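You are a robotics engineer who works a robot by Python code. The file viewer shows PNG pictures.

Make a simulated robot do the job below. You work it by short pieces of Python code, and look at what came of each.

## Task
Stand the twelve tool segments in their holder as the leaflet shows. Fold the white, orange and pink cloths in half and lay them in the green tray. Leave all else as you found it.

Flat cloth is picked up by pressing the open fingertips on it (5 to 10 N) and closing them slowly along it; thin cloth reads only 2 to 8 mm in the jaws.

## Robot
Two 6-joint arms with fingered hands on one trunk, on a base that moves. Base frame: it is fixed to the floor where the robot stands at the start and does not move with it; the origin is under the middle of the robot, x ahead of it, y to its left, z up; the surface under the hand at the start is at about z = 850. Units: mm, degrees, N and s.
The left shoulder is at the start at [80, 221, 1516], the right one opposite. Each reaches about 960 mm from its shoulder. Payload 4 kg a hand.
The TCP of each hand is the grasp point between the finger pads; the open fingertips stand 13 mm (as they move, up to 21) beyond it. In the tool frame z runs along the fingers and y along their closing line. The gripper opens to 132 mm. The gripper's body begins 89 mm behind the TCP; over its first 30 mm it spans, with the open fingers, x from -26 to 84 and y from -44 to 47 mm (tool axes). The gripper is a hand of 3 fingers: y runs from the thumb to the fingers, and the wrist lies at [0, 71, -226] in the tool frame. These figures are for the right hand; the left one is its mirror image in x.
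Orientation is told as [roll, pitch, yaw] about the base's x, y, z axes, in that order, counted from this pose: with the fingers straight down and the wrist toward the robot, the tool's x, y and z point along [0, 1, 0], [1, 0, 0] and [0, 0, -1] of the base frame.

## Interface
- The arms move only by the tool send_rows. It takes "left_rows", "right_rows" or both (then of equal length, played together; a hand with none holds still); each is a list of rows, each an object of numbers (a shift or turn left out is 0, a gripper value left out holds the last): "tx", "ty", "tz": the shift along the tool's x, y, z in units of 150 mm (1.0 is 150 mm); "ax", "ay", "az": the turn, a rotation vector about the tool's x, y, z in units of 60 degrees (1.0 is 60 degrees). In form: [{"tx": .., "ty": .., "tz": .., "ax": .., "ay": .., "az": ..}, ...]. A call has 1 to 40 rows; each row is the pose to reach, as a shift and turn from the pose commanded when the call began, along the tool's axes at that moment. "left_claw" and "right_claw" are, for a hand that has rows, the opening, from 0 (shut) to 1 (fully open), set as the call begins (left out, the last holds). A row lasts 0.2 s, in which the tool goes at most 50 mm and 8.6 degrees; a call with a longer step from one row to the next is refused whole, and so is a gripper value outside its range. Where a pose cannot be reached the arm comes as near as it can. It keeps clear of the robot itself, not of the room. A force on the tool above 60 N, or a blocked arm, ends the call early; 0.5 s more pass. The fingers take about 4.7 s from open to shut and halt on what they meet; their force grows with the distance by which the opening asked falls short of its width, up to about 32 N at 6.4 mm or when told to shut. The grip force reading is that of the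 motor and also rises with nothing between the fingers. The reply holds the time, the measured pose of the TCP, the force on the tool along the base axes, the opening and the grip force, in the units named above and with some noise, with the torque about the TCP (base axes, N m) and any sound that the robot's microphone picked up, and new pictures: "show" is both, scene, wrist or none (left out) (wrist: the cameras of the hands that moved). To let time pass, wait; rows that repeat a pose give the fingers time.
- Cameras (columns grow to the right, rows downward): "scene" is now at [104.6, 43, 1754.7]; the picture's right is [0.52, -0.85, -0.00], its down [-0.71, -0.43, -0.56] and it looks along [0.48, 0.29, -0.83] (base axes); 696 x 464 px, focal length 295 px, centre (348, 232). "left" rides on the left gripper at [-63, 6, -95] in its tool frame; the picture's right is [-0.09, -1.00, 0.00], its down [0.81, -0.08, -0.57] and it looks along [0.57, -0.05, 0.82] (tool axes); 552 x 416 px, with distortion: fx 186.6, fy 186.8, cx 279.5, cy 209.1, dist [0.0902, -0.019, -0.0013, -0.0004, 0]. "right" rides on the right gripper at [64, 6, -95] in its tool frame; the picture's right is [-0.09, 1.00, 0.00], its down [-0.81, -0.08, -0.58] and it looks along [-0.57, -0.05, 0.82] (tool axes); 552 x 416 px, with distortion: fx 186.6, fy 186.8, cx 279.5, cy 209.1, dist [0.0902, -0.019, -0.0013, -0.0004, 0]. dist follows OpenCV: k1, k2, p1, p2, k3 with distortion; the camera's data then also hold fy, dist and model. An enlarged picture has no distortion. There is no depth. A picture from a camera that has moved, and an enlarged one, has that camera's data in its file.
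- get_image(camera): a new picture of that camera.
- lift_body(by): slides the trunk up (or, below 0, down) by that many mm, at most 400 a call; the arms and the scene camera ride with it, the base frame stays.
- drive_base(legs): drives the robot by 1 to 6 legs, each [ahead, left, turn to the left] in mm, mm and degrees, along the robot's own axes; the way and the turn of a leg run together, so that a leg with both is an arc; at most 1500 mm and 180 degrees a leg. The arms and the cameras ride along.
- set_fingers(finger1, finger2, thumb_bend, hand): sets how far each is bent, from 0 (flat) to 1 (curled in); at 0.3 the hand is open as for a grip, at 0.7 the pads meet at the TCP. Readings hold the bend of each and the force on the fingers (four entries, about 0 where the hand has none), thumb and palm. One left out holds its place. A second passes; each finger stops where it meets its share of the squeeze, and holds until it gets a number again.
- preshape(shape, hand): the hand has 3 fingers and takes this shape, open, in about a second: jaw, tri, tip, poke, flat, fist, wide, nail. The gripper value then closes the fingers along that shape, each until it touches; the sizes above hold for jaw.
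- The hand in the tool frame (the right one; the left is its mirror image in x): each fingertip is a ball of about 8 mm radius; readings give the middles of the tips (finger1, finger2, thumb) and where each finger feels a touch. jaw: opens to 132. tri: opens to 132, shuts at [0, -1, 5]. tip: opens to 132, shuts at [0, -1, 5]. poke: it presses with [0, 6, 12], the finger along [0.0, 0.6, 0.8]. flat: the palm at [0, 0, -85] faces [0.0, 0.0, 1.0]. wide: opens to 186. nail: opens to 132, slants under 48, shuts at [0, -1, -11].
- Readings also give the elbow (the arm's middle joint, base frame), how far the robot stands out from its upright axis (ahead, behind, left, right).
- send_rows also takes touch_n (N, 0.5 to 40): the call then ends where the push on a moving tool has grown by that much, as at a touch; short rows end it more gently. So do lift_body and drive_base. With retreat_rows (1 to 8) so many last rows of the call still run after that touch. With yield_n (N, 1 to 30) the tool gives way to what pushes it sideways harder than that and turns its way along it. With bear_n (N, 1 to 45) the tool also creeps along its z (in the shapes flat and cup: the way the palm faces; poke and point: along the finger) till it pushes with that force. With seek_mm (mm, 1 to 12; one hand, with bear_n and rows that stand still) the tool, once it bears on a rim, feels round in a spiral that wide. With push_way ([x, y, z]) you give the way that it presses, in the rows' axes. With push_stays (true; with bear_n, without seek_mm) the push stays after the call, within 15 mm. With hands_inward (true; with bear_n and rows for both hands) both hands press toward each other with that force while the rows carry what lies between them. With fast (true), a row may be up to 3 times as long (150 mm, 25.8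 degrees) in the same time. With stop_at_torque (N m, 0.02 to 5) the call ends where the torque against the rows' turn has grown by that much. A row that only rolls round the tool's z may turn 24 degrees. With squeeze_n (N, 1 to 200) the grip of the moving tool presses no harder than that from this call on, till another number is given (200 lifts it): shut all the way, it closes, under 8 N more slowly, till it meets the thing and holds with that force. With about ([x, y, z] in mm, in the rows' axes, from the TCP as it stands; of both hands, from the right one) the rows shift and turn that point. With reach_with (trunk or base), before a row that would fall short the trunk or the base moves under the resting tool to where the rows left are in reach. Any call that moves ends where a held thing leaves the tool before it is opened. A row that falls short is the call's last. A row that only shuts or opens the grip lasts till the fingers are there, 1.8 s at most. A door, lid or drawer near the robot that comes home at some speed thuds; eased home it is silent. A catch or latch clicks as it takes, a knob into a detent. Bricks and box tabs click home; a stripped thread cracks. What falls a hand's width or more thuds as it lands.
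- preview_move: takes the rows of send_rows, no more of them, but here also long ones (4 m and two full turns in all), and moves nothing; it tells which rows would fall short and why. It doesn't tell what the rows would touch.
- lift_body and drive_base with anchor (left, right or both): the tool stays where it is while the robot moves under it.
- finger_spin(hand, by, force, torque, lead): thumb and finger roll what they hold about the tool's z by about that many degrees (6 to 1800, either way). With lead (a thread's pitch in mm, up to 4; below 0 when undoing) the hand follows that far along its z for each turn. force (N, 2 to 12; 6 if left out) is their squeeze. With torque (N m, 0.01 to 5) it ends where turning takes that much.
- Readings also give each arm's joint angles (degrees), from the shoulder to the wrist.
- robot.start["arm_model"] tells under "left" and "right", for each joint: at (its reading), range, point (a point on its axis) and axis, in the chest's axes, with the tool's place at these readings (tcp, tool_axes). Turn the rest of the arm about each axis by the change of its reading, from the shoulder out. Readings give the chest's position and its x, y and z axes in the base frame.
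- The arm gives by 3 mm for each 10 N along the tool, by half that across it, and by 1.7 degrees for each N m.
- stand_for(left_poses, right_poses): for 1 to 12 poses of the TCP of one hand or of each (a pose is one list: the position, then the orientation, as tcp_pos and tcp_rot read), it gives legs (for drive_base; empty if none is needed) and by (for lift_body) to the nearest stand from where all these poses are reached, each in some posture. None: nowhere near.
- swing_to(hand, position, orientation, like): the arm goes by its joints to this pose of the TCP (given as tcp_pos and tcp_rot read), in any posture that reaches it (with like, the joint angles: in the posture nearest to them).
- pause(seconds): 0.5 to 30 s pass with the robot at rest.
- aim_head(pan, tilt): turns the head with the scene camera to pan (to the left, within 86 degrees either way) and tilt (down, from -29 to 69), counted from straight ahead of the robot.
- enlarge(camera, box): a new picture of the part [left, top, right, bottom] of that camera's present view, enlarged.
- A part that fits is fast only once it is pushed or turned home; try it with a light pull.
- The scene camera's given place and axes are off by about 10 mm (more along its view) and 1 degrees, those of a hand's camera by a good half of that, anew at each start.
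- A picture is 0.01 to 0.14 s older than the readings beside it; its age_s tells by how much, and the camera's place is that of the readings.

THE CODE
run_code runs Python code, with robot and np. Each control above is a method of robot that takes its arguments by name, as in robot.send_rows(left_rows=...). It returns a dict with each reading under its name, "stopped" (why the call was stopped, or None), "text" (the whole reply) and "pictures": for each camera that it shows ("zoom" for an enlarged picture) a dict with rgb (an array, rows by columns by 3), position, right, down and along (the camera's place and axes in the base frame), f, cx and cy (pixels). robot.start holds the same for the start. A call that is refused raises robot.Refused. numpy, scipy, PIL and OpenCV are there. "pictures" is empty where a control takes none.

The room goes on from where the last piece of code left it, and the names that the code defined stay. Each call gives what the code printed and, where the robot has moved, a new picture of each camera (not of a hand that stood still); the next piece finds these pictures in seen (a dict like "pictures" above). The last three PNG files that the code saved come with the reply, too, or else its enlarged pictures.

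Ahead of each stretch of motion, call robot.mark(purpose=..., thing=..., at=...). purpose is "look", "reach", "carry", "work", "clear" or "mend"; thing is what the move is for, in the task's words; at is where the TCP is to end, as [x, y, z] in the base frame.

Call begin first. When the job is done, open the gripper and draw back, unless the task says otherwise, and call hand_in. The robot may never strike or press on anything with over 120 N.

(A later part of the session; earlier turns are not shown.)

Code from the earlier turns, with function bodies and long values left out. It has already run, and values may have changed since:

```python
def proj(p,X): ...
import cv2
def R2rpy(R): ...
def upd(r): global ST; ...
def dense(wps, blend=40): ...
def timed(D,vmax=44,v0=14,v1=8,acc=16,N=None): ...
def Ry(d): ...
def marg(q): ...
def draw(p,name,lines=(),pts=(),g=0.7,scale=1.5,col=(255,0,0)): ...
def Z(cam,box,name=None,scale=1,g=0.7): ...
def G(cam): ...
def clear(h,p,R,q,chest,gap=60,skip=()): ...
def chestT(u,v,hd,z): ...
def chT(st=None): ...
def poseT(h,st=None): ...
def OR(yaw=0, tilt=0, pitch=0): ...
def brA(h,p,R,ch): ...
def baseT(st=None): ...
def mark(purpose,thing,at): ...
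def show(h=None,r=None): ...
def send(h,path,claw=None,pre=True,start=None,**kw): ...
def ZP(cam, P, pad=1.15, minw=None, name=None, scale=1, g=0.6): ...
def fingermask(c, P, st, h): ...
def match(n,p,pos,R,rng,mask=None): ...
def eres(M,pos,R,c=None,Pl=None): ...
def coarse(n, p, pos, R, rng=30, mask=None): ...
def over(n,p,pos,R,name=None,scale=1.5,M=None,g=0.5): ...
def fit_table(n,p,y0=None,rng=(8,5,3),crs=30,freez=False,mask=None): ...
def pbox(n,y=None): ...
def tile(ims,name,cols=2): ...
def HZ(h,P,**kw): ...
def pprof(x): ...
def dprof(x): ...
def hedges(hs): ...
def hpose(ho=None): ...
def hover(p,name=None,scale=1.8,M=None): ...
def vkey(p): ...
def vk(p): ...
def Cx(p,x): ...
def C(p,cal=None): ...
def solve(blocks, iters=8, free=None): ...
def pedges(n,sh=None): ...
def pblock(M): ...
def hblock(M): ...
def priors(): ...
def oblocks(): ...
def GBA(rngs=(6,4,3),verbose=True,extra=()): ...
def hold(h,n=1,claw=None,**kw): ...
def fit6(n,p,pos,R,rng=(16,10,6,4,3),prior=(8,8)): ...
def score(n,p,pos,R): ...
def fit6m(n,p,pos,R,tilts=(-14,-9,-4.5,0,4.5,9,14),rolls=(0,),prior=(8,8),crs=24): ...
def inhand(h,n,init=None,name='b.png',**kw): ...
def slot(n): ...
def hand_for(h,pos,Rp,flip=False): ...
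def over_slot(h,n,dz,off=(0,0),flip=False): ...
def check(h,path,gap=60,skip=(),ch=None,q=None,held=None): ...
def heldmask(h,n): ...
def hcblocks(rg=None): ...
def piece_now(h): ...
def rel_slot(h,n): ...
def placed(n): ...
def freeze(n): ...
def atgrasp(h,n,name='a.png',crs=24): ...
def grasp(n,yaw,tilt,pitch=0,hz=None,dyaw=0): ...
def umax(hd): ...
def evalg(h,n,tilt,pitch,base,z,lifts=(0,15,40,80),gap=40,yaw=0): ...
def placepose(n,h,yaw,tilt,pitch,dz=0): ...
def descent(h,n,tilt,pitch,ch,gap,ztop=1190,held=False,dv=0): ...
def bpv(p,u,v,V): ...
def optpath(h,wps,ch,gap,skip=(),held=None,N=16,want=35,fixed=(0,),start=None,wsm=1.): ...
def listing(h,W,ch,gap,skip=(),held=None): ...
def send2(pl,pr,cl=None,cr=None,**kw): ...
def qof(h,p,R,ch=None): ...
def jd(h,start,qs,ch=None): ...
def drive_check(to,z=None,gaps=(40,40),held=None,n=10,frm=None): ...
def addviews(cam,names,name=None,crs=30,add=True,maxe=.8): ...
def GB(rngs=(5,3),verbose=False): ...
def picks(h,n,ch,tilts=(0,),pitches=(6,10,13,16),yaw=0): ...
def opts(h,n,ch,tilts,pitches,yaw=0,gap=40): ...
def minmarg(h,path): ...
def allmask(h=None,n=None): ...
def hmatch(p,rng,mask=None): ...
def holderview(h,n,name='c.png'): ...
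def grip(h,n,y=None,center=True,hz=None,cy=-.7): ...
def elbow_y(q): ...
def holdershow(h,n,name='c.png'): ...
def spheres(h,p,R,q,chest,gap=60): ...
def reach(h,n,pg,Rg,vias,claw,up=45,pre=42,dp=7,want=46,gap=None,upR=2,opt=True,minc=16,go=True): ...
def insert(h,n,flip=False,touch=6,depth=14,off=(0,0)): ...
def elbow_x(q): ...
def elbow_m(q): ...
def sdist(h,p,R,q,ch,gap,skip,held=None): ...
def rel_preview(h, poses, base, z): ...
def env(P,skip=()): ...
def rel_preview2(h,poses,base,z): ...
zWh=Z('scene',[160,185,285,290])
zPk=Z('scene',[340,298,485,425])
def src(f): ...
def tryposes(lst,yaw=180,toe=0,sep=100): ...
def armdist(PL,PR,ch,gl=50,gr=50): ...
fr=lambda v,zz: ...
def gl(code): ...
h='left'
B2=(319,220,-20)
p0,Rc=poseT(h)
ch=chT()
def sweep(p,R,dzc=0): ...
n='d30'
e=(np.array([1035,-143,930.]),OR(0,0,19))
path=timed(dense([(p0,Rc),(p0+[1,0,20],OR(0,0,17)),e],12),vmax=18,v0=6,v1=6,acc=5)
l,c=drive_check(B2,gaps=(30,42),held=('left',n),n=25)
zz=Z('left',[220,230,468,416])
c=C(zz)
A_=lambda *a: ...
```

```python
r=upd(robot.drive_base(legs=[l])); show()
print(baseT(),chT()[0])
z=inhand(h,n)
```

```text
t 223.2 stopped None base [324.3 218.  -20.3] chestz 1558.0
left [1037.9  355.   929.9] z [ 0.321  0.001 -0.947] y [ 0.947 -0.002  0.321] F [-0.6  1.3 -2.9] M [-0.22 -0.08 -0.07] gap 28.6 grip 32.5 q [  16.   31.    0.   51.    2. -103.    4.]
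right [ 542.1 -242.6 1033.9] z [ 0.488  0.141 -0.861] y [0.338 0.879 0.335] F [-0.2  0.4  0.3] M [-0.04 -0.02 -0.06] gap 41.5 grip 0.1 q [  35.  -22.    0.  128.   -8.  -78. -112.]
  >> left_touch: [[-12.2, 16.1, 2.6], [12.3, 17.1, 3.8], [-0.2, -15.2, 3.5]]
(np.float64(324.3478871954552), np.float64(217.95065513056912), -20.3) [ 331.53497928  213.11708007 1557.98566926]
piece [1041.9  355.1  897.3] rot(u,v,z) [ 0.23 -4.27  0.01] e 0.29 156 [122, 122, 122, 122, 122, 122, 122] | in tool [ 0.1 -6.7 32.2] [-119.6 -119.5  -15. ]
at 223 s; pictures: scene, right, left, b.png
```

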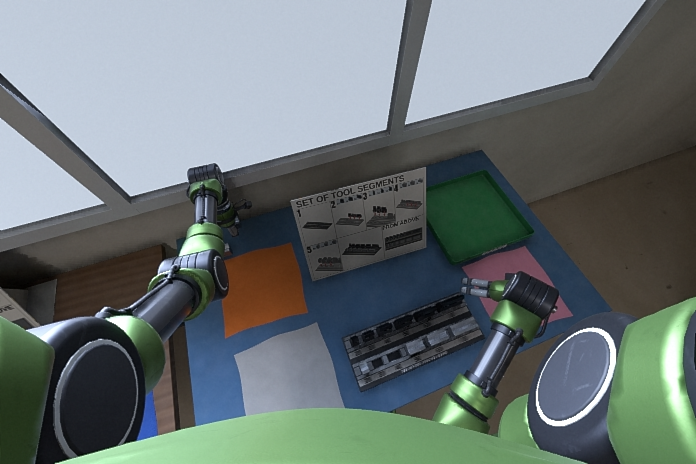

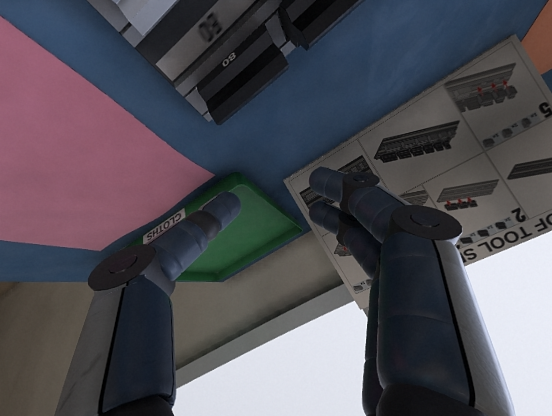

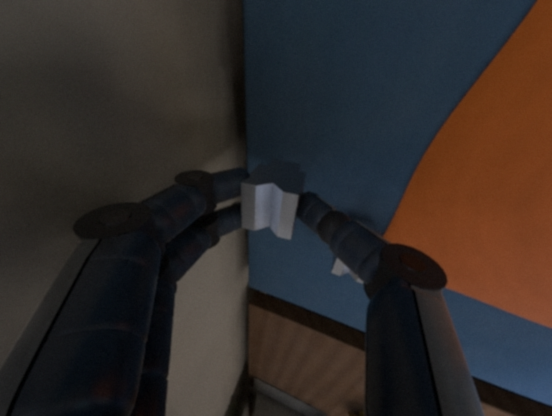

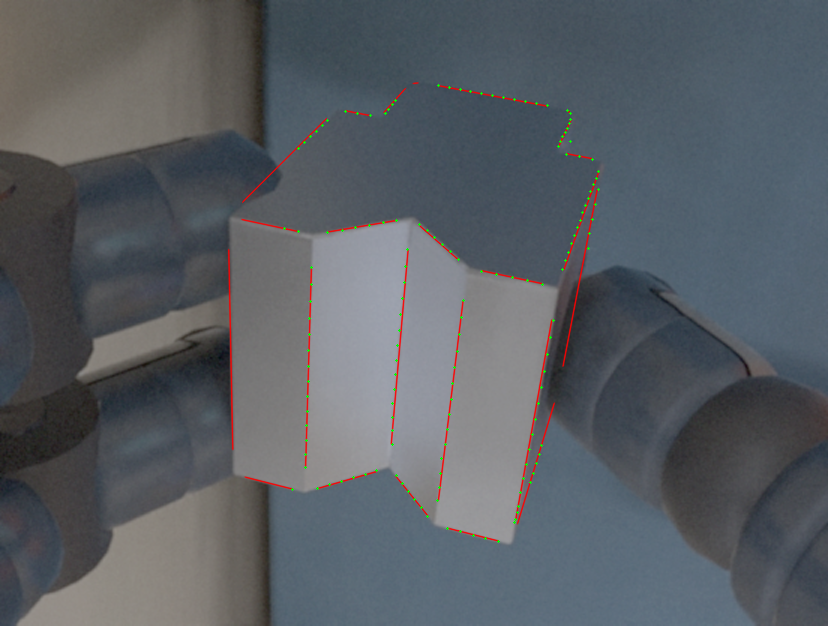

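```python
p0,Rc=poseT(h); ch=chT()
e=over_slot(h,n,14); print(e[0],R2rpy(e[1]),brA(h,*e,ch))
b=(e[0]+[0,0,36],e[1])
wps=[(p0,Rc),(np.array([880,315,935.]),OR(-5,-3,30)),(np.array([680,235,945.]),OR(-10,-10,36)),(np.array([520,150,962.]),OR(-5,-8,25)),b]
W=optpath(h,wps,ch,30,skip=('table',),held=n,N=16,want=36)
path=timed(dense(W+[e],22),v0=8,v1=6,acc=9)
Qs=check(h,path,30,held=n); listing(h,path,ch,30,skip=('table',),held=n); print([round(elbow_m(q)) for q in Qs])
print(min(armdist(path,[poseT('right')],ch)))
```

```text
[464.44941677  55.01743606 915.88068747] [ -0.15026207 -14.42969729   0.74679008] (array([-69.74628893,  -6.39293865,   0.        ,  97.95703685,  25.44280111, -90.90651212,  91.28370217]), np.float64(528.5213867076675))
left n 20 dmax 667 margin 9.4 qend [-70.  -6.   0.  98.  25. -91.  91.] min [ -70.  -23.    0.   57.    2. -106.    4.] max [ 16.  27.   0. 122.  25. -91.  93.] maxstep 10.0
  clear [(13, 'holder*', 'held', 19), (18, 'd20*', 'held', 18), (20, 'd20', 'tip', 19), (27, 'holder', 'tip', 19), (29, 'p20*', 'held', 15), (31, 'p30*', 'held', 15), (32, 'table*', 'held', 19)]
[1027.  351.  930.] [ -0. -20.  -0.] d 667 m 11 [(40, 'frame', 'finger'), (40, 'wall', 'finger')] 45
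[1008.  344.  930.] [ -0. -22.  -0.] d 647 m 10 [(51, 'd40', 'tip'), (55, 'frame', 'finger')] 42
[981. 334. 931.] [ -1. -24.  -1.] d 619 m 10 [(60, 'd40', 'tip'), (76, 'frame', 'finger')] 49
[946. 321. 933.] [ -1. -27.  -1.] d 586 m 10 [(72, 'd40', 'tip'), (76, 'leaf', 'cam')] 63
[907. 307. 936.] [ -2. -29.  -1.] d 552 m 11 [(61, 'leaf', 'cam'), (91, 'd40', 'tip')] 85
[867. 292. 941.] [ -2. -30.  -2.] d 521 m 11 [(65, 'leaf', 'cam'), (122, 'd40', 'tip')] 116
[828. 277. 947.] [ -2. -31.  -2.] d 494 m 11 [(84, 'leaf', 'cam'), (133, 'stand', 'tip')] 98
[789. 262. 954.] [ -2. -30.  -2.] d 471 m 11 [(80, 'leaf', 'tip'), (124, 'stand', 'tip')] 81
[751. 246. 961.] [ -2. -30.  -2.] d 450 m 10 [(84, 'leaf', 'tip'), (123, 'stand', 'tip')] 79
[713. 229. 968.] [ -2. -29.  -2.] d 433 m 10 [(101, 'leaf', 'tip'), (130, 'stand', 'tip')] 95
[675. 211. 975.] [ -2. -28.  -2.] d 421 m 10 [(127, 'p20', 'finger'), (128, 'leaf', 'tip')] 122
[638. 191. 980.] [ -2. -26.  -2.] d 414 m 9 [(105, 'p20', 'finger'), (114, 'holder', 'tip')] 101
[601. 171. 984.] [ -2. -24.  -2.] d 413 m 10 [(78, 'p20', 'tip'), (99, 'holder', 'tip')] 73
[566. 148. 985.] [ -1. -22.  -2.] d 420 m 10 [(57, 'p20', 'tip'), (85, 'p30', 'tip')] 41
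[532. 122. 982.] [ -1. -20.  -1.] d 434 m 12 [(48, 'p20', 'tip'), (67, 'p30', 'tip')] 30
[502.  95. 973.] [ -1. -18.  -0.] d 458 m 14 [(47, 'p20', 'tip'), (49, 'p30', 'tip')] 29
[479.  71. 961.] [ -0. -16.   0.] d 483 m 17 [(44, 'd20', 'tip'), (46, 'p20', 'tip')] 28
[466.  56. 944.] [ -0. -15.   1.] d 506 m 20 [(38, 'd20', 'tip'), (45, 'p30', 'tip')] 20
[464.  55. 926.] [ -0. -14.   1.] d 521 m 23 [(27, 'd20', 'tip'), (37, 'holder', 'tip')] 18
[464.  55. 916.] [ -0. -14.   1.] d 529 m 24 [(20, 'd20', 'tip'), (27, 'holder', 'tip')] 13
[136, 126, 113, 99, 88, 81, 81, 74, 74, 83, 100, 120, 137, 145, 142, 122, 101, 87, 85, 85]
(74, 'flange', 'fore')
at 223 s; pictures: none, as the robot has not moved
```

```python
r=send(h,path)
z=inhand(h,n); rel_slot(h,n); zc=holdershow(h,n)
```

```text
t 228.1 stopped None base [324.3 217.9 -20.3] chestz 1558.0
left [464.   55.  916.5] z [ 0.25   0.001 -0.968] y [0.968 0.012 0.25 ] F [-0.7  1.  -2.2] M [-0.19 -0.11 -0.02] gap 28.6 grip 31.5 q [-70.  -6.   0.  98.  25. -91.  91.]
  >> left_touch: [[-11.2, 15.5, 3.3], [12.9, 16.5, 3.1], [0.6, -14.8, 3.5]]
piece [465.6  55.1 883.4] rot(u,v,z) [-0.11 -1.25  0.32] e 0.35 167 [122, 122, 122, 122, 122, 65, 44] | in tool [ 0.1 -6.8 32.4] [-119.9 -120.7  -14. ]
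  vs slot [-0.39  0.04 14.36] rot [-0.12 -1.25 -0.46]
at 228 s; pictures: scene, left, b.png, c.png
```

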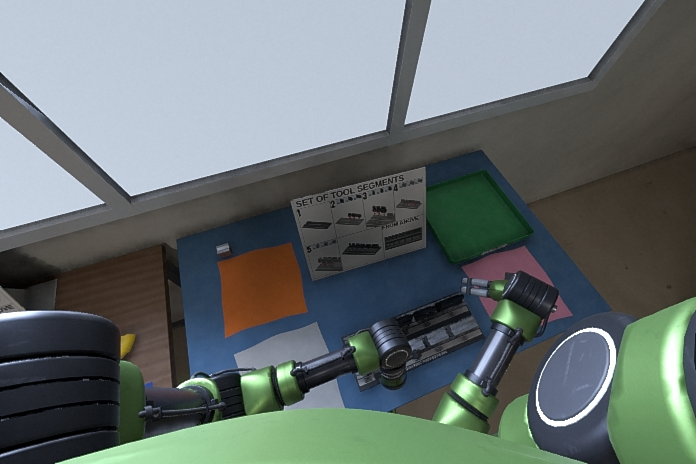

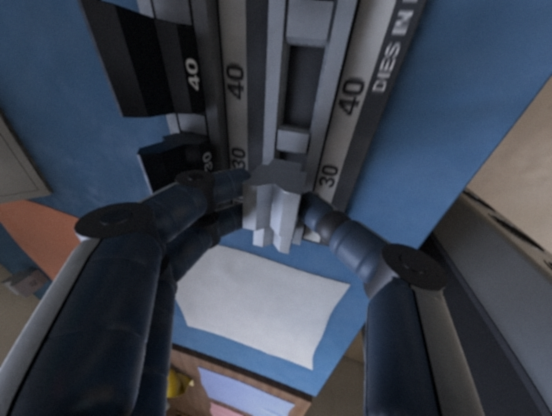

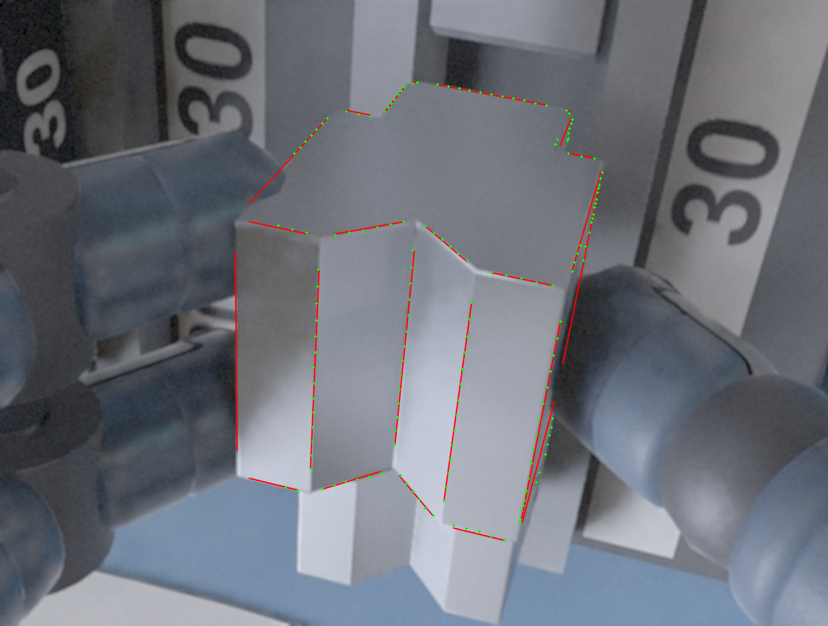

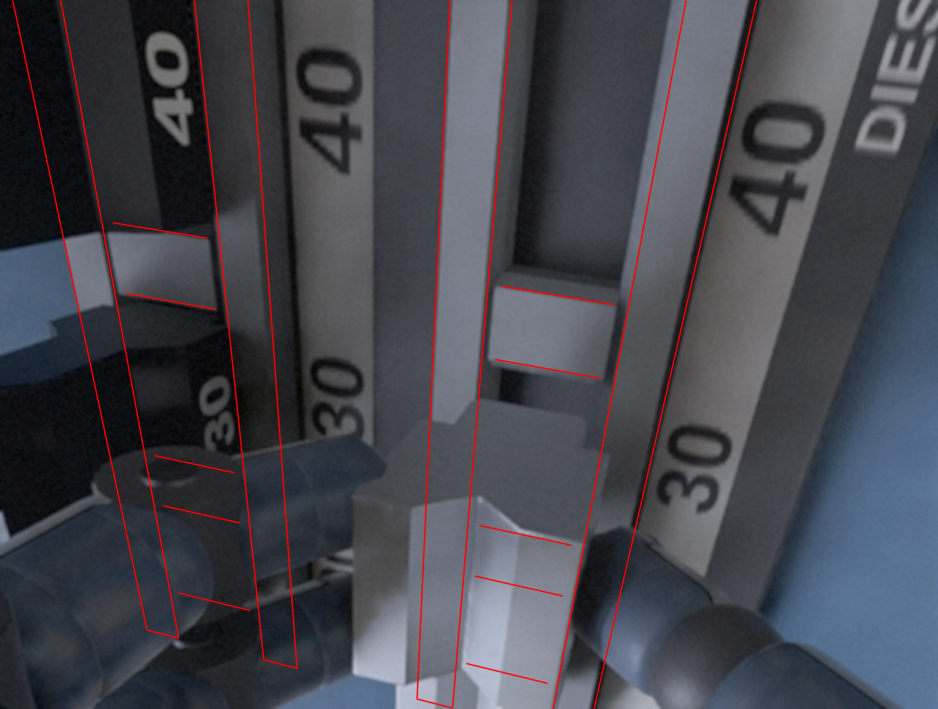

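```python
o=insert(h,n,touch=6)
z=inhand(h,n); rel_slot(h,n)
```

```text
left n 6 dmax 551 margin 24.3 qend [-68.  -6.   0.  93.  27. -87.  88.] min [-69.  -6.   0.  93.  26. -91.  88.] max [-68.  -6.   0.  97.  27. -87.  90.] maxstep 1.0
  clear [(-10, 'holder*', 'held', 4), (4, 'table*', 'held', 5), (14, 'd20', 'tip', 2), (18, 'd20*', 'held', 0), (19, 'table', 'tip', 5), (29, 'p30', 'finger', 5), (34, 'p20', 'finger', 5)]
t 230.2 stopped stopped in row 6 (left hand): the force on the tool changed by as much as was asked; the commanded pose now lies on the row's line, as far along as the tool got base [324.3 217.9 -20.3] chestz 1558.0
left [465.   55.8 891.8] z [ 0.23   0.003 -0.973] y [0.973 0.02  0.23 ] F [-0.6  0.5 -0.9] M [-0.16 -0.06 -0.02] gap 28.6 grip 32.4 q [-68.  -6.   0.  94.  27. -88.  89.]
  >> left_touch: [[-12.4, 15.8, 3.0], [11.9, 15.2, 2.7], [0.4, -14.9, 4.1]]
  vs slot [ -0.12   0.79 -10.37] rot [-0.13 -0.05  0.04]
piece [465.7  55.6 858.8] rot(u,v,z) [-0.11  0.02  0.9 ] e 0.31 156 [120, 120, 120, 118, 117, 116, 49] | in tool [-0.2 -6.9 32.3] [-120.  -120.5  -14.1]
  vs slot [ -0.23   0.49 -10.23] rot [-0.11  0.02  0.11]
at 230 s; pictures: scene, left, b.png
```

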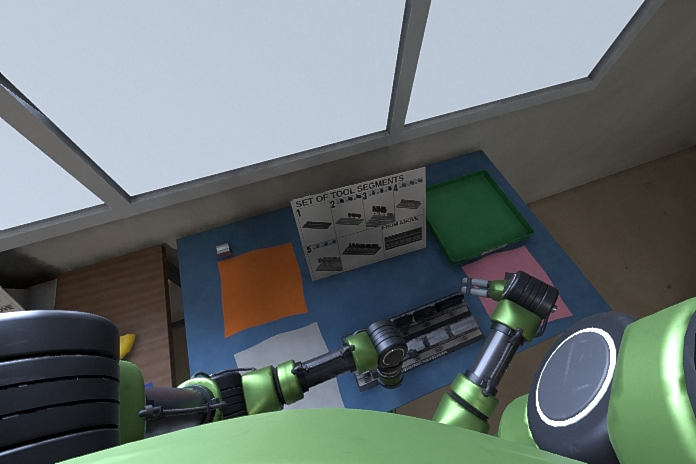

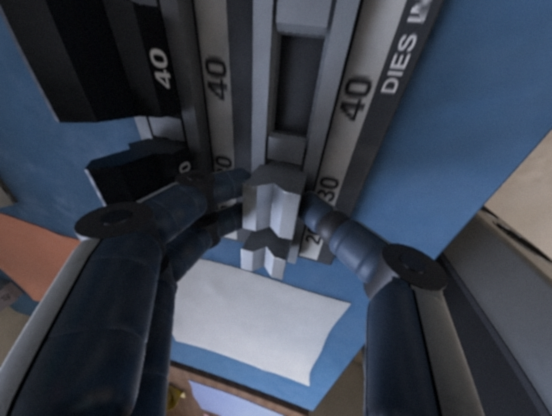

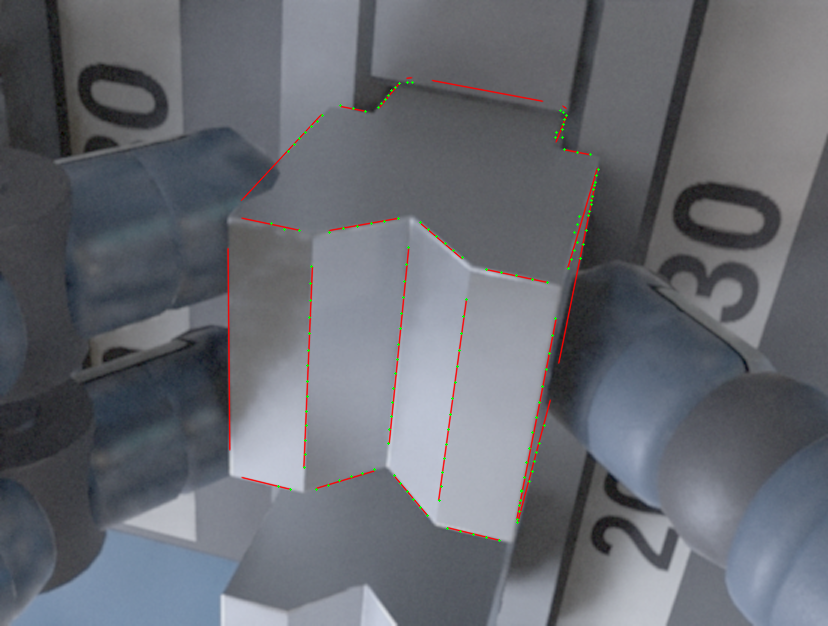

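```python
placed('d30'); n='d40'
pg,Rg=grasp(n,0,0,15,hz=31)
vias=[(np.array([540,160,975.]),OR(0,0,24)),(np.array([700,280,955.]),OR(0,0,32)),(np.array([870,375,940.]),OR(0,0,29))]
path=reach(h,n,pg,Rg,vias,0.36,up=45,pre=42,dp=7,go=False)
listing(h,path,chT(),48,skip=('table',)); print(min(armdist(path,[poseT('right')],ch)))
```

```text
left n 22 dmax 670 margin 7.8 qend [  23.   23.    0.   56.   -1. -104.   -3.] min [ -69.  -23.    0.   56.   -1. -107.   -3.] max [ 23.  23.   0. 122.  27. -88.  92.] maxstep 10.0
  clear [(2, 'holder', 'tip', 0), (7, 'd40', 'tip', 20), (8, 'd30', 'tip', 0), (18, 'd20', 'tip', 0), (24, 'p30', 'tip', 0), (30, 'p20', 'tip', 0), (43, 'p40', 'tip', 3)]
[2, 8, 10, 24, 38, 41, 43, 65, 95, 121, 110, 100, 105, 112, 105, 76, 48, 39, 18, 8, 7, 7] elbow 216
[465.  56. 892.] [ -0. -13.   1.] d 547 m 27 [(2, 'holder', 'tip'), (8, 'd30', 'tip')] 
[465.  56. 905.] [ -0. -14.   1.] d 536 m 26 [(8, 'd30', 'tip'), (15, 'holder', 'tip')] 
[466.  57. 925.] [ -0. -15.   1.] d 520 m 23 [(10, 'd30', 'tip'), (28, 'd20', 'tip')] 
[479.  66. 946.] [ -0. -17.   1.] d 498 m 19 [(24, 'd30', 'tip'), (31, 'd20', 'tip')] 
[502.  84. 961.] [ -1. -19.   2.] d 474 m 16 [(38, 'd20', 'tip'), (38, 'p20', 'tip')] 
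[533. 107. 975.] [ -1. -21.   2.] d 450 m 14 [(41, 'p20', 'tip'), (53, 'p30', 'tip')] 
[567. 132. 984.] [ -2. -24.   2.] d 430 m 12 [(43, 'p20', 'tip'), (68, 'p30', 'tip')] 
[601. 158. 987.] [ -2. -26.   2.] d 418 m 11 [(64, 'p20', 'tip'), (93, 'holder', 'tip')] 
[636. 183. 987.] [ -2. -28.   2.] d 413 m 11 [(95, 'p20', 'finger'), (107, 'holder', 'tip')] 
[672. 208. 984.] [ -2. -30.   2.] d 414 m 12 [(121, 'p20', 'finger'), (130, 'leaf', 'tip')] 
[707. 233. 979.] [ -2. -31.   2.] d 421 m 12 [(110, 'leaf', 'tip'), (146, 'stand', 'tip')] 
[742. 257. 972.] [ -2. -32.   2.] d 433 m 12 [(100, 'leaf', 'tip'), (138, 'stand', 'tip')] 
[777. 281. 964.] [ -2. -33.   2.] d 449 m 13 [(105, 'leaf', 'tip'), (143, 'stand', 'tip')] 
[812. 306. 957.] [ -2. -33.   2.] d 470 m 13 [(112, 'leaf', 'cam'), (154, 'd40', 'tip')] 
[846. 330. 949.] [ -1. -32.   1.] d 495 m 12 [(105, 'leaf', 'cam'), (113, 'd40', 'tip')] 
[881. 355. 941.] [ -1. -31.   1.] d 524 m 11 [(76, 'd40', 'tip'), (110, 'leaf', 'cam')] 
[915. 378. 935.] [ -1. -28.   1.] d 556 m 10 [(48, 'd40', 'tip'), (128, 'leaf', 'cam')] 
[944. 399. 931.] [ -0. -25.   0.] d 587 m 9 [(39, 'd40', 'tip'), (107, 'frame', 'finger')] 
[966. 415. 926.] [ -0. -22.   0.] d 618 m 8 [(19, 'd40', 'tip'), (87, 'frame', 'finger')] 
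[972. 418. 909.] [ -0. -18.   0.] d 644 m 8 [(8, 'd40', 'tip'), (82, 'frame', 'wrist')] 
[973. 418. 894.] [ -0. -16.   0.] d 662 m 10 [(8, 'd40', 'tip'), (67, 'frame', 'wrist')] 
[973. 418. 886.] [  0. -15.   0.] d 670 m 11 [(8, 'd40', 'tip'), (62, 'frame', 'wrist')] 
(77, 'wrist', 'fore')
at 230 s; pictures: none, as the robot has not moved
```

```python
mark('reach','die 40',pg); send(h,path,claw=0.36)
y,z=atgrasp(h,n)
```

```text
t 236.4 stopped None base [324.3 217.9 -20.3] chestz 1558.0
left [973.8 418.  884.9] z [ 0.255  0.004 -0.967] y [0.967 0.002 0.255] F [-0.3  0.6  0.2] M [-0.13 -0.04 -0.03] gap 47.3 grip 0.1 q [  23.   23.    0.   56.   -1. -104.   -2.]
seen [973.7 417.6   0.2 850.6] was [974.1 417.7   0.1] e 0.31 grip point in tool [-0.4 -0.9  3.2] tips [[-11.8, 32.5, 5.6], [12.4, 32.2, 6.1], [-0.9, -34.0, 4.6]]
at 236 s; pictures: scene, left, a.png
```

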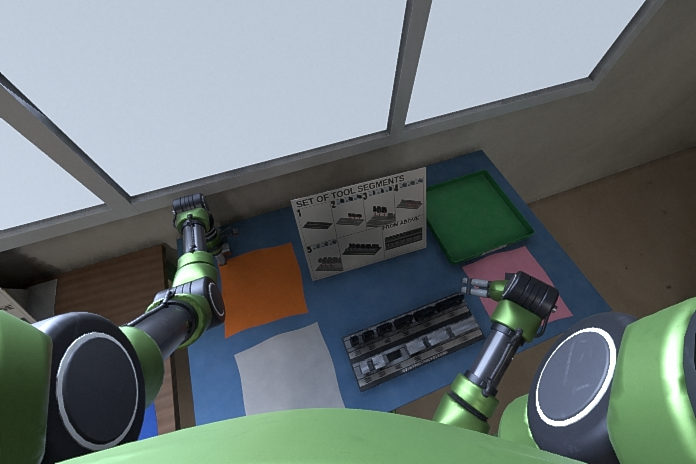

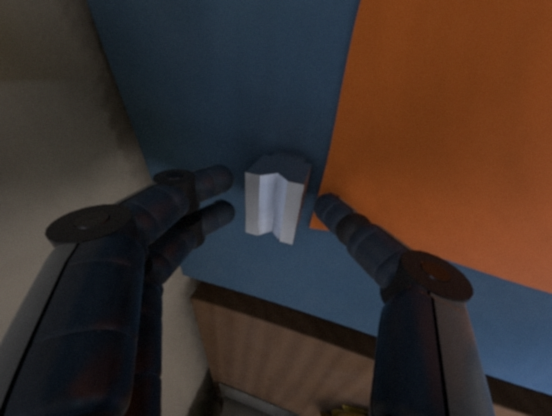

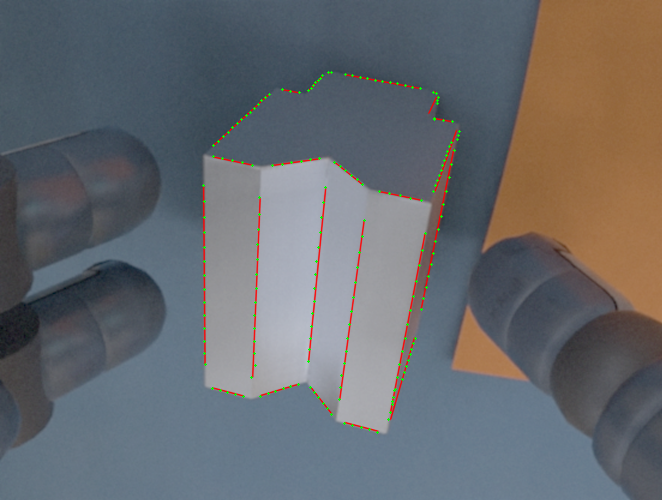

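```python
freeze(n); z=grip(h,n,y,hz=31,cy=-.7)
p0,Rc=poseT(h); ch=chT()
e=over_slot(h,n,14); b=(e[0]+[0,0,38],e[1])
wps=[(p0+[-3,0,25],Ry(-4)@Rc),(np.array([860,360,935.]),OR(-3,-3,30)),(np.array([680,240,960.]),OR(-5,-5,32)),(np.array([530,110,985.]),OR(-3,-3,22)),b]
W=optpath(h,wps,ch,30,skip=('table',),held=n,N=16,want=36)
path=timed(dense([(p0,Rc)]+W+[e],18),v0=8,v1=6,acc=9)
Qs=check(h,path,30,held=n); listing(h,path,ch,30,skip=('table',),held=n); print([round(elbow_m(q)) for q in Qs])
print(armdist(path,[poseT('right')],ch)[-6:], armdist([over_slot(h,n,-11)],[poseT('right')],ch))
```

```text
offset [-0.4 -0.2 -1.2]
t 237.4 stopped None base [324.3 217.9 -20.3] chestz 1558.1
left [973.3 417.3 886.3] z [ 0.255  0.004 -0.967] y [0.967 0.002 0.255] F [-0.3  0.9  0.1] M [-0.18 -0.04 -0.04] gap 23.5 grip 27.5 q [  23.   23.    0.   56.   -1. -104.   -2.]
  >> left_touch: [[-11.6, 15.3, 4.2], [11.9, 14.7, 4.5], [0.4, -17.2, 6.7]]
piece [973.4 417.8 850.8] rot(u,v,z) [0.01 0.17 0.16] e 0.21 179 [145, 145, 145, 145, 145, 145, 145] | in tool [ 0.4 -9.  34.3] [-119.4 -119.3  -15.9]
left n 20 dmax 653 margin 8.4 qend [-70.   2.   0.  89.  25. -91.  91.] min [ -70.  -20.    0.   62.   -1. -107.   -2.] max [ 23.  20.   0. 119.  25. -91.  93.] maxstep 10.0
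  clear [(12, 'table*', 'held', 0), (13, 'holder*', 'held', 19), (18, 'd30*', 'held', 18), (18, 'd50*', 'held', 18), (24, 'p30*', 'held', 15), (25, 'd50', 'tip', 19), (25, 'p40*', 'held', 15)]
[972. 417. 899.] [  0. -17.   0.] d 653 m 9 [(74, 'frame', 'wrist'), (91, 'wall', 'finger')] 122
[960. 408. 912.] [  0. -20.   0.] d 624 m 8 [(101, 'frame', 'finger'), (107, 'wall', 'finger')] 133
[937. 389. 915.] [ -0. -23.   1.] d 596 m 9 [(120, 'frame', 'finger'), (134, 'wall', 'finger')] 155
[907. 365. 919.] [ -1. -26.   1.] d 565 m 11 [(115, 'leaf', 'cam'), (148, 'frame', 'finger')] 184
[874. 338. 926.] [ -1. -29.   1.] d 534 m 12 [(94, 'leaf', 'cam'), (173, 'stand', 'cam')] 158
[841. 311. 934.] [ -2. -30.   2.] d 507 m 12 [(88, 'leaf', 'cam'), (156, 'stand', 'tip')] 128
[807. 285. 943.] [ -3. -31.   2.] d 484 m 13 [(97, 'leaf', 'cam'), (136, 'stand', 'tip')] 99
[774. 258. 952.] [ -3. -31.   3.] d 465 m 13 [(83, 'leaf', 'tip'), (120, 'stand', 'tip')] 76
[741. 232. 961.] [ -3. -31.   3.] d 449 m 13 [(81, 'leaf', 'tip'), (116, 'stand', 'tip')] 70
[708. 205. 970.] [ -3. -30.   3.] d 438 m 12 [(97, 'leaf', 'tip'), (126, 'stand', 'tip')] 88
[675. 178. 977.] [ -3. -29.   3.] d 432 m 12 [(101, 'p20', 'finger'), (121, 'holder', 'finger')] 97
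[641. 151. 983.] [ -3. -27.   3.] d 432 m 11 [(80, 'p20', 'finger'), (102, 'p30', 'finger')] 76
[608. 124. 987.] [ -3. -25.   3.] d 438 m 11 [(59, 'p20', 'tip'), (75, 'p30', 'tip')] 58
[575.  96. 987.] [ -2. -23.   2.] d 450 m 11 [(46, 'p20', 'tip'), (51, 'p30', 'tip')] 37
[542.  68. 984.] [ -2. -21.   2.] d 469 m 12 [(44, 'p30', 'tip'), (49, 'p20', 'tip')] 27
[510.  40. 975.] [ -1. -19.   1.] d 495 m 14 [(49, 'p30', 'tip'), (49, 'p40', 'tip')] 24
[484.  17. 964.] [ -0. -16.   1.] d 520 m 16 [(46, 'p40', 'tip'), (47, 'p30', 'tip')] 28
[468.   3. 948.] [  0. -15.   1.] d 542 m 19 [(45, 'd30', 'tip'), (46, 'd50', 'tip')] 21
[467.   2. 929.] [  0. -15.   1.] d 556 m 22 [(32, 'd50', 'tip'), (33, 'd30', 'tip')] 18
[467.   2. 919.] [  0. -15.   1.] d 564 m 24 [(25, 'd50', 'tip'), (26, 'd30', 'tip')] 13
[144, 130, 113, 95, 83, 78, 73, 72, 80, 94, 109, 121, 125, 115, 95, 72, 49, 35, 33, 33]
[(117, 'body', 'fore'), (89, 'body', 'fore'), (68, 'flange', 'fore'), (54, 'wrist', 'fore'), (55, 'wrist', 'fore'), (57, 'wrist', 'fore')] [(65, 'wrist', 'fore')]
at 237 s; pictures: scene, left, a.png
```

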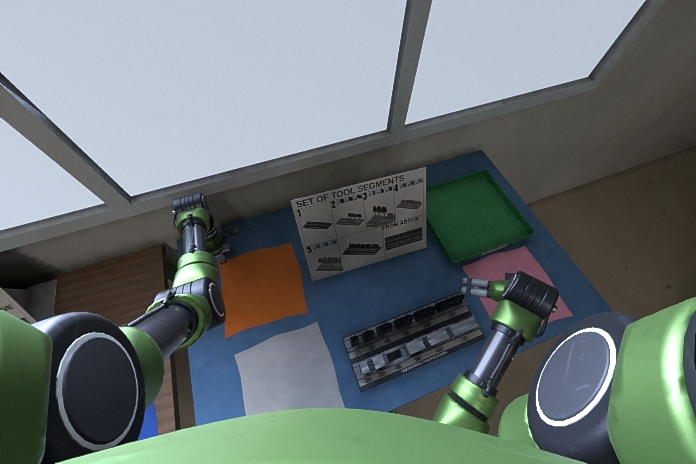

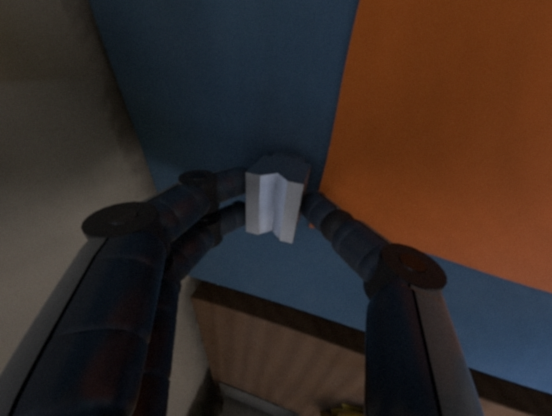

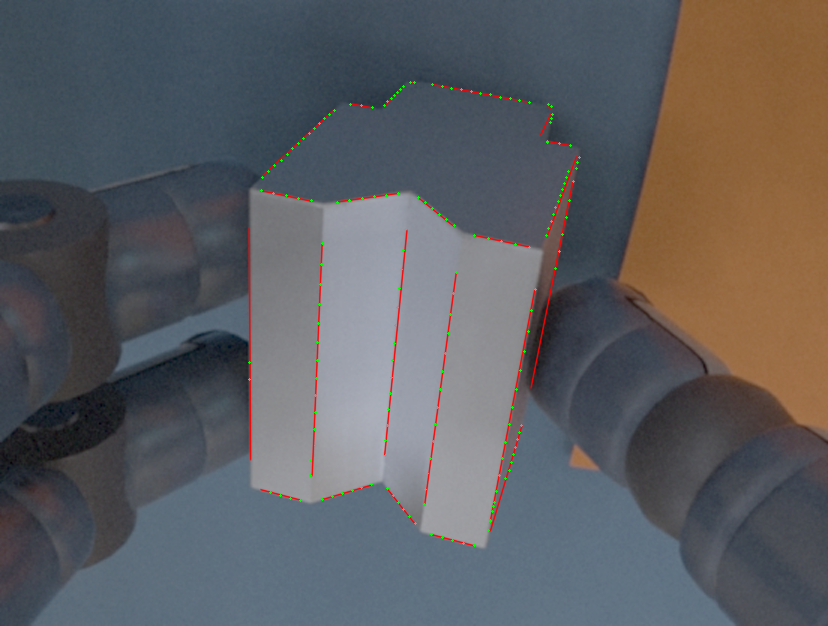

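```python
mark('carry','die 40',over_slot(h,n,-11)[0]); r=send(h,[(p0+[0,0,3],Rc)]+path)
z=inhand(h,n); rel_slot(h,n); zc=holdershow(h,n)
```

```text
t 242.6 stopped None base [324.3 217.9 -20.3] chestz 1558.0
left [465.4   1.  918.8] z [ 0.26   0.007 -0.965] y [0.965 0.013 0.261] F [-0.7  0.3 -3.3] M [-0.07 -0.07 -0.03] gap 26.5 grip 31.9 q [-70.   2.   0.  90.  25. -91.  91.]
  >> left_touch: [[-12.2, 14.2, 4.6], [12.6, 15.1, 3.3], [0.4, -16.6, 4.8]]
piece [466.8   1.3 884.8] rot(u,v,z) [ 0.14 -1.71  0.59] e 0.34 175 [134, 134, 134, 128, 126, 117, 62] | in tool [ 0.2 -7.4 33.2] [-120.  -120.5  -14.2]
  vs slot [ 0.1  -0.75 15.79] rot [ 0.13 -1.71 -0.2 ]
at 243 s; pictures: scene, left, b.png, c.png
```

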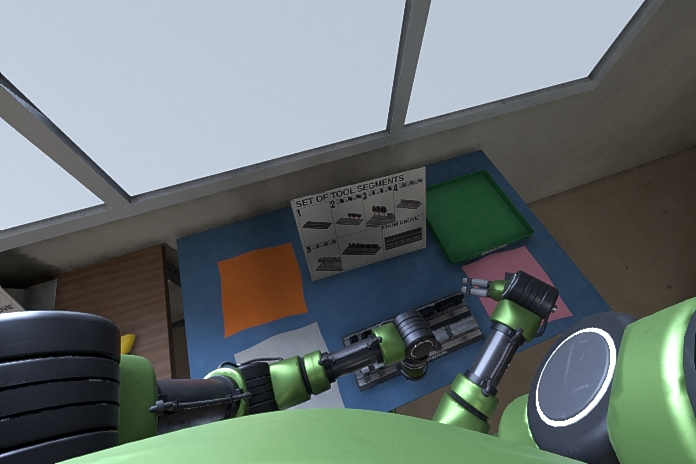

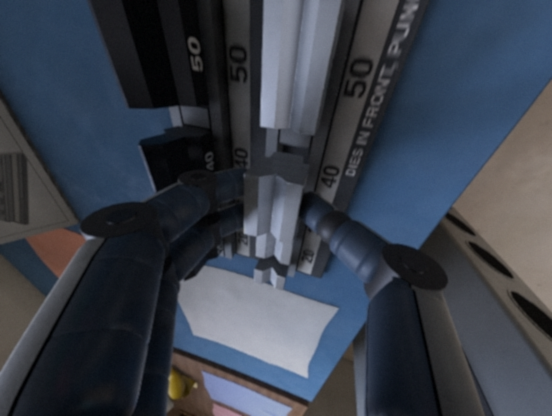

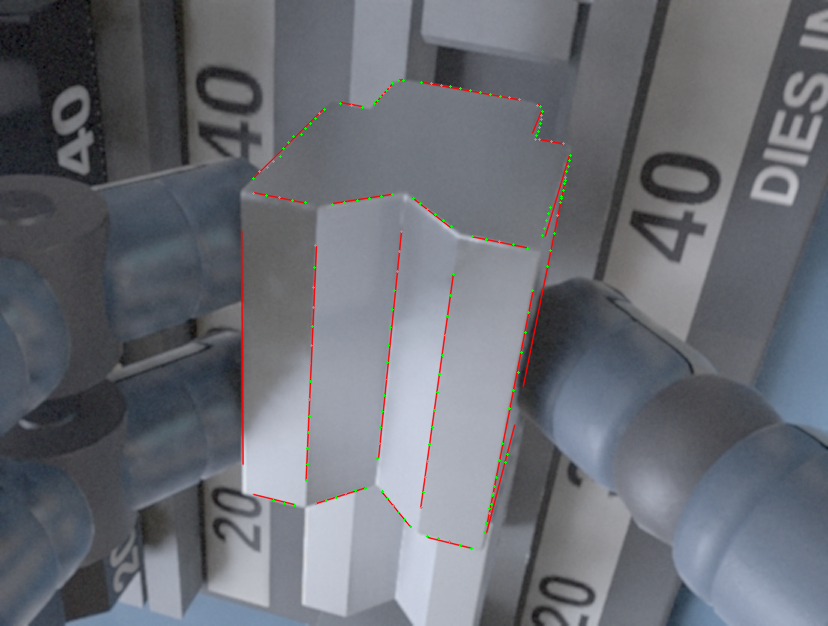

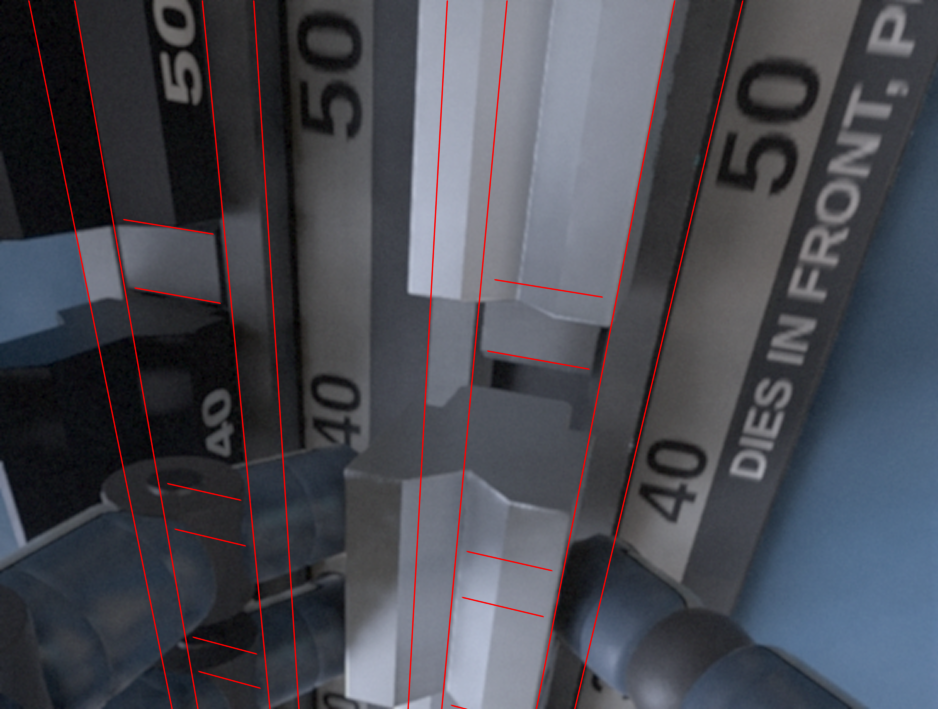

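```python
o=insert(h,n,touch=6)
z=inhand(h,n); rel_slot(h,n)
zO2=ZP('scene',np.array([[670,180,851],[970,180,851],[970,480,851],[670,480,851.]]),pad=1.1,name='c.png',scale=2,g=.8)
```

```text
left n 7 dmax 584 margin 24.4 qend [-69.   2.   0.  84.  27. -87.  88.] min [-69.   2.   0.  84.  26. -91.  88.] max [-69.   2.   0.  89.  27. -87.  91.] maxstep 1.0
  clear [(-9, 'holder*', 'held', 5), (4, 'table*', 'held', 6), (18, 'd30*', 'held', 0), (18, 'd50*', 'held', 0), (19, 'd30', 'tip', 4), (19, 'd50', 'tip', 3), (20, 'table', 'tip', 6)]
t 244.8 stopped stopped in row 7 (left hand): the force on the tool changed by as much as was asked; the commanded pose now lies on the row's line, as far along as the tool got base [324.3 217.9 -20.3] chestz 1557.9
left [466.5   2.5 892.6] z [ 0.232  0.005 -0.973] y [0.973 0.014 0.232] F [-0.6  1.2 -2.5] M [-0.2  -0.03 -0.03] gap 26.5 grip 31.8 q [-68.   2.   0.  85.  27. -88.  88.]
  >> left_touch: [[-12.0, 15.3, 4.0], [11.9, 14.9, 4.5], [-0.4, -16.1, 5.0]]
  vs slot [  0.24   0.72 -10.43] rot [ 0.03 -0.01 -0.22]
piece [467.    2.8 858.9] rot(u,v,z) [0.16 0.13 0.6 ] e 0.37 172 [136, 136, 136, 136, 130, 128, 53] | in tool [ 0.3 -7.3 32.9] [-119.8 -120.3  -14.2]
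  vs slot [  0.33   0.75 -10.14] rot [ 0.16  0.13 -0.19]
at 245 s; pictures: scene, left, b.png, c.png
```

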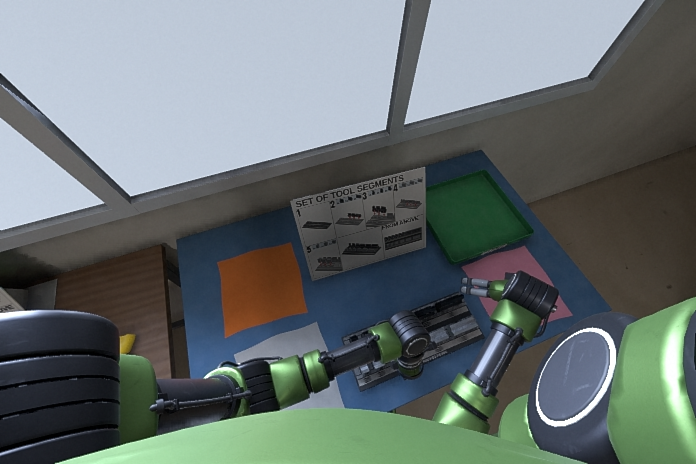

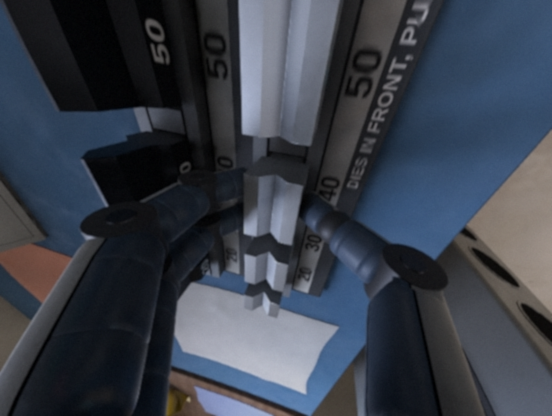

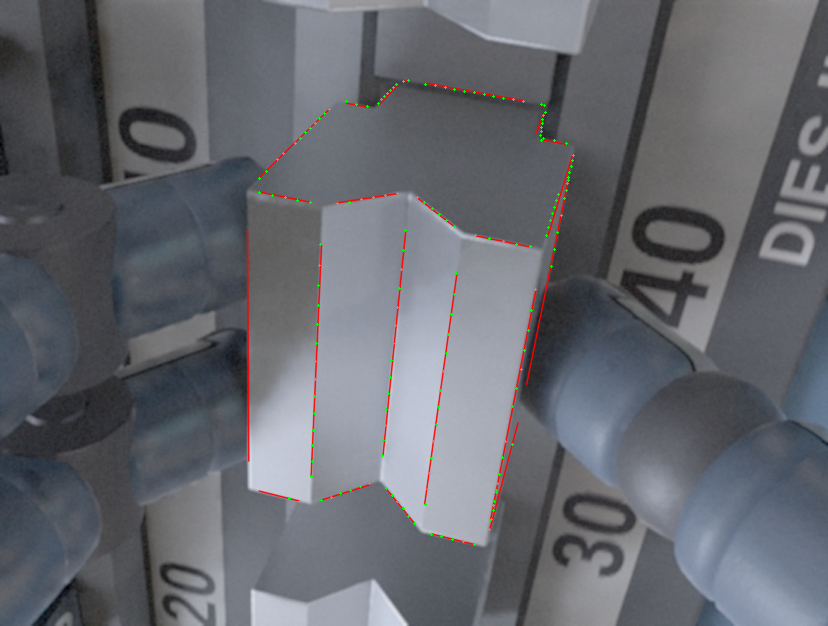

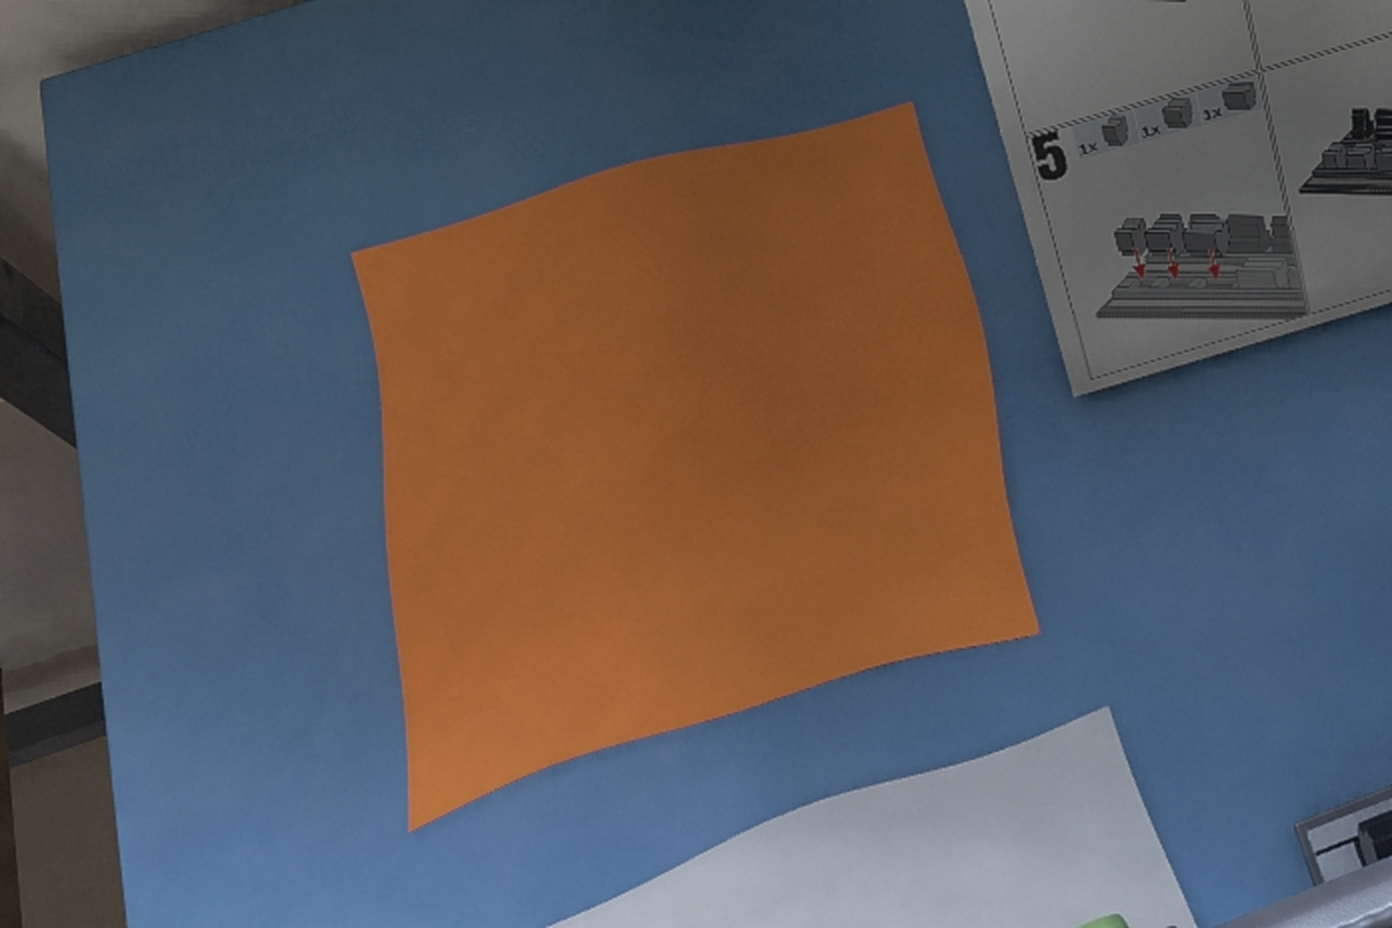

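```python
placed('d40')
def topview(p,ur,vr,zz=852,res=.5,g=.8,grid=50):
    c=C(p); us=np.arange(ur[1],ur[0],-res); vs=np.arange(vr[1],vr[0],-res); U,V=np.meshgrid(us,vs,indexing='ij')
    X=np.c_[U.ravel(),V.ravel(),np.full(U.size,zz)]; uv=proj(c,X).reshape(*U.shape,2).astype(np.float32)
    uv[((X-c['position'])@np.array(c['along'])).reshape(U.shape)<5]=-9
    raw=cv2.remap(p['rgb'],uv[...,0],uv[...,1],cv2.INTER_CUBIC); im=(np.clip(raw/255.,0,1)**g*255).astype(np.uint8)
    if grid:
        for u in range(int(np.ceil(ur[0]/grid)*grid),int(ur[1]),grid):
            y_=int((ur[1]-u)/res); cv2.line(im,(0,y_),(14,y_),(255,255,0),1); cv2.putText(im,str(u),(16,y_+4),0,.4,(255,255,0),1,cv2.LINE_AA)
            for v in range(int(np.ceil(vr[0]/grid)*grid),int(vr[1]),grid): cv2.drawMarker(im,(int((vr[1]-v)/res),y_),(255,0,0),0,7,1)
        for v in range(int(np.ceil(vr[0]/grid)*grid),int(vr[1]),grid):
            x_=int((vr[1]-v)/res); cv2.putText(im,str(v),(x_-14,12),0,.4,(255,255,0),1,cv2.LINE_AA)
    return im,raw,U,V
ims=[topview(zWh,(345,665),(155,480))[0],topview(zO2,(660,980),(165,490))[0],topview(zPk,(355,675),(-625,-300))[0]]
tile(ims,'s.png',cols=2)
print([ (k,np.round(C(globals()[k])['position'])) for k in ('zWh','zOr','zPk','zO2')])
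```

```text
[('zWh', array([ 337., -349., 1800.])), ('zOr', array([ 337., -349., 1800.])), ('zPk', array([ 337., -349., 1800.])), ('zO2', array([ 411.,  178., 1800.]))]
at 245 s; pictures: s.png
```

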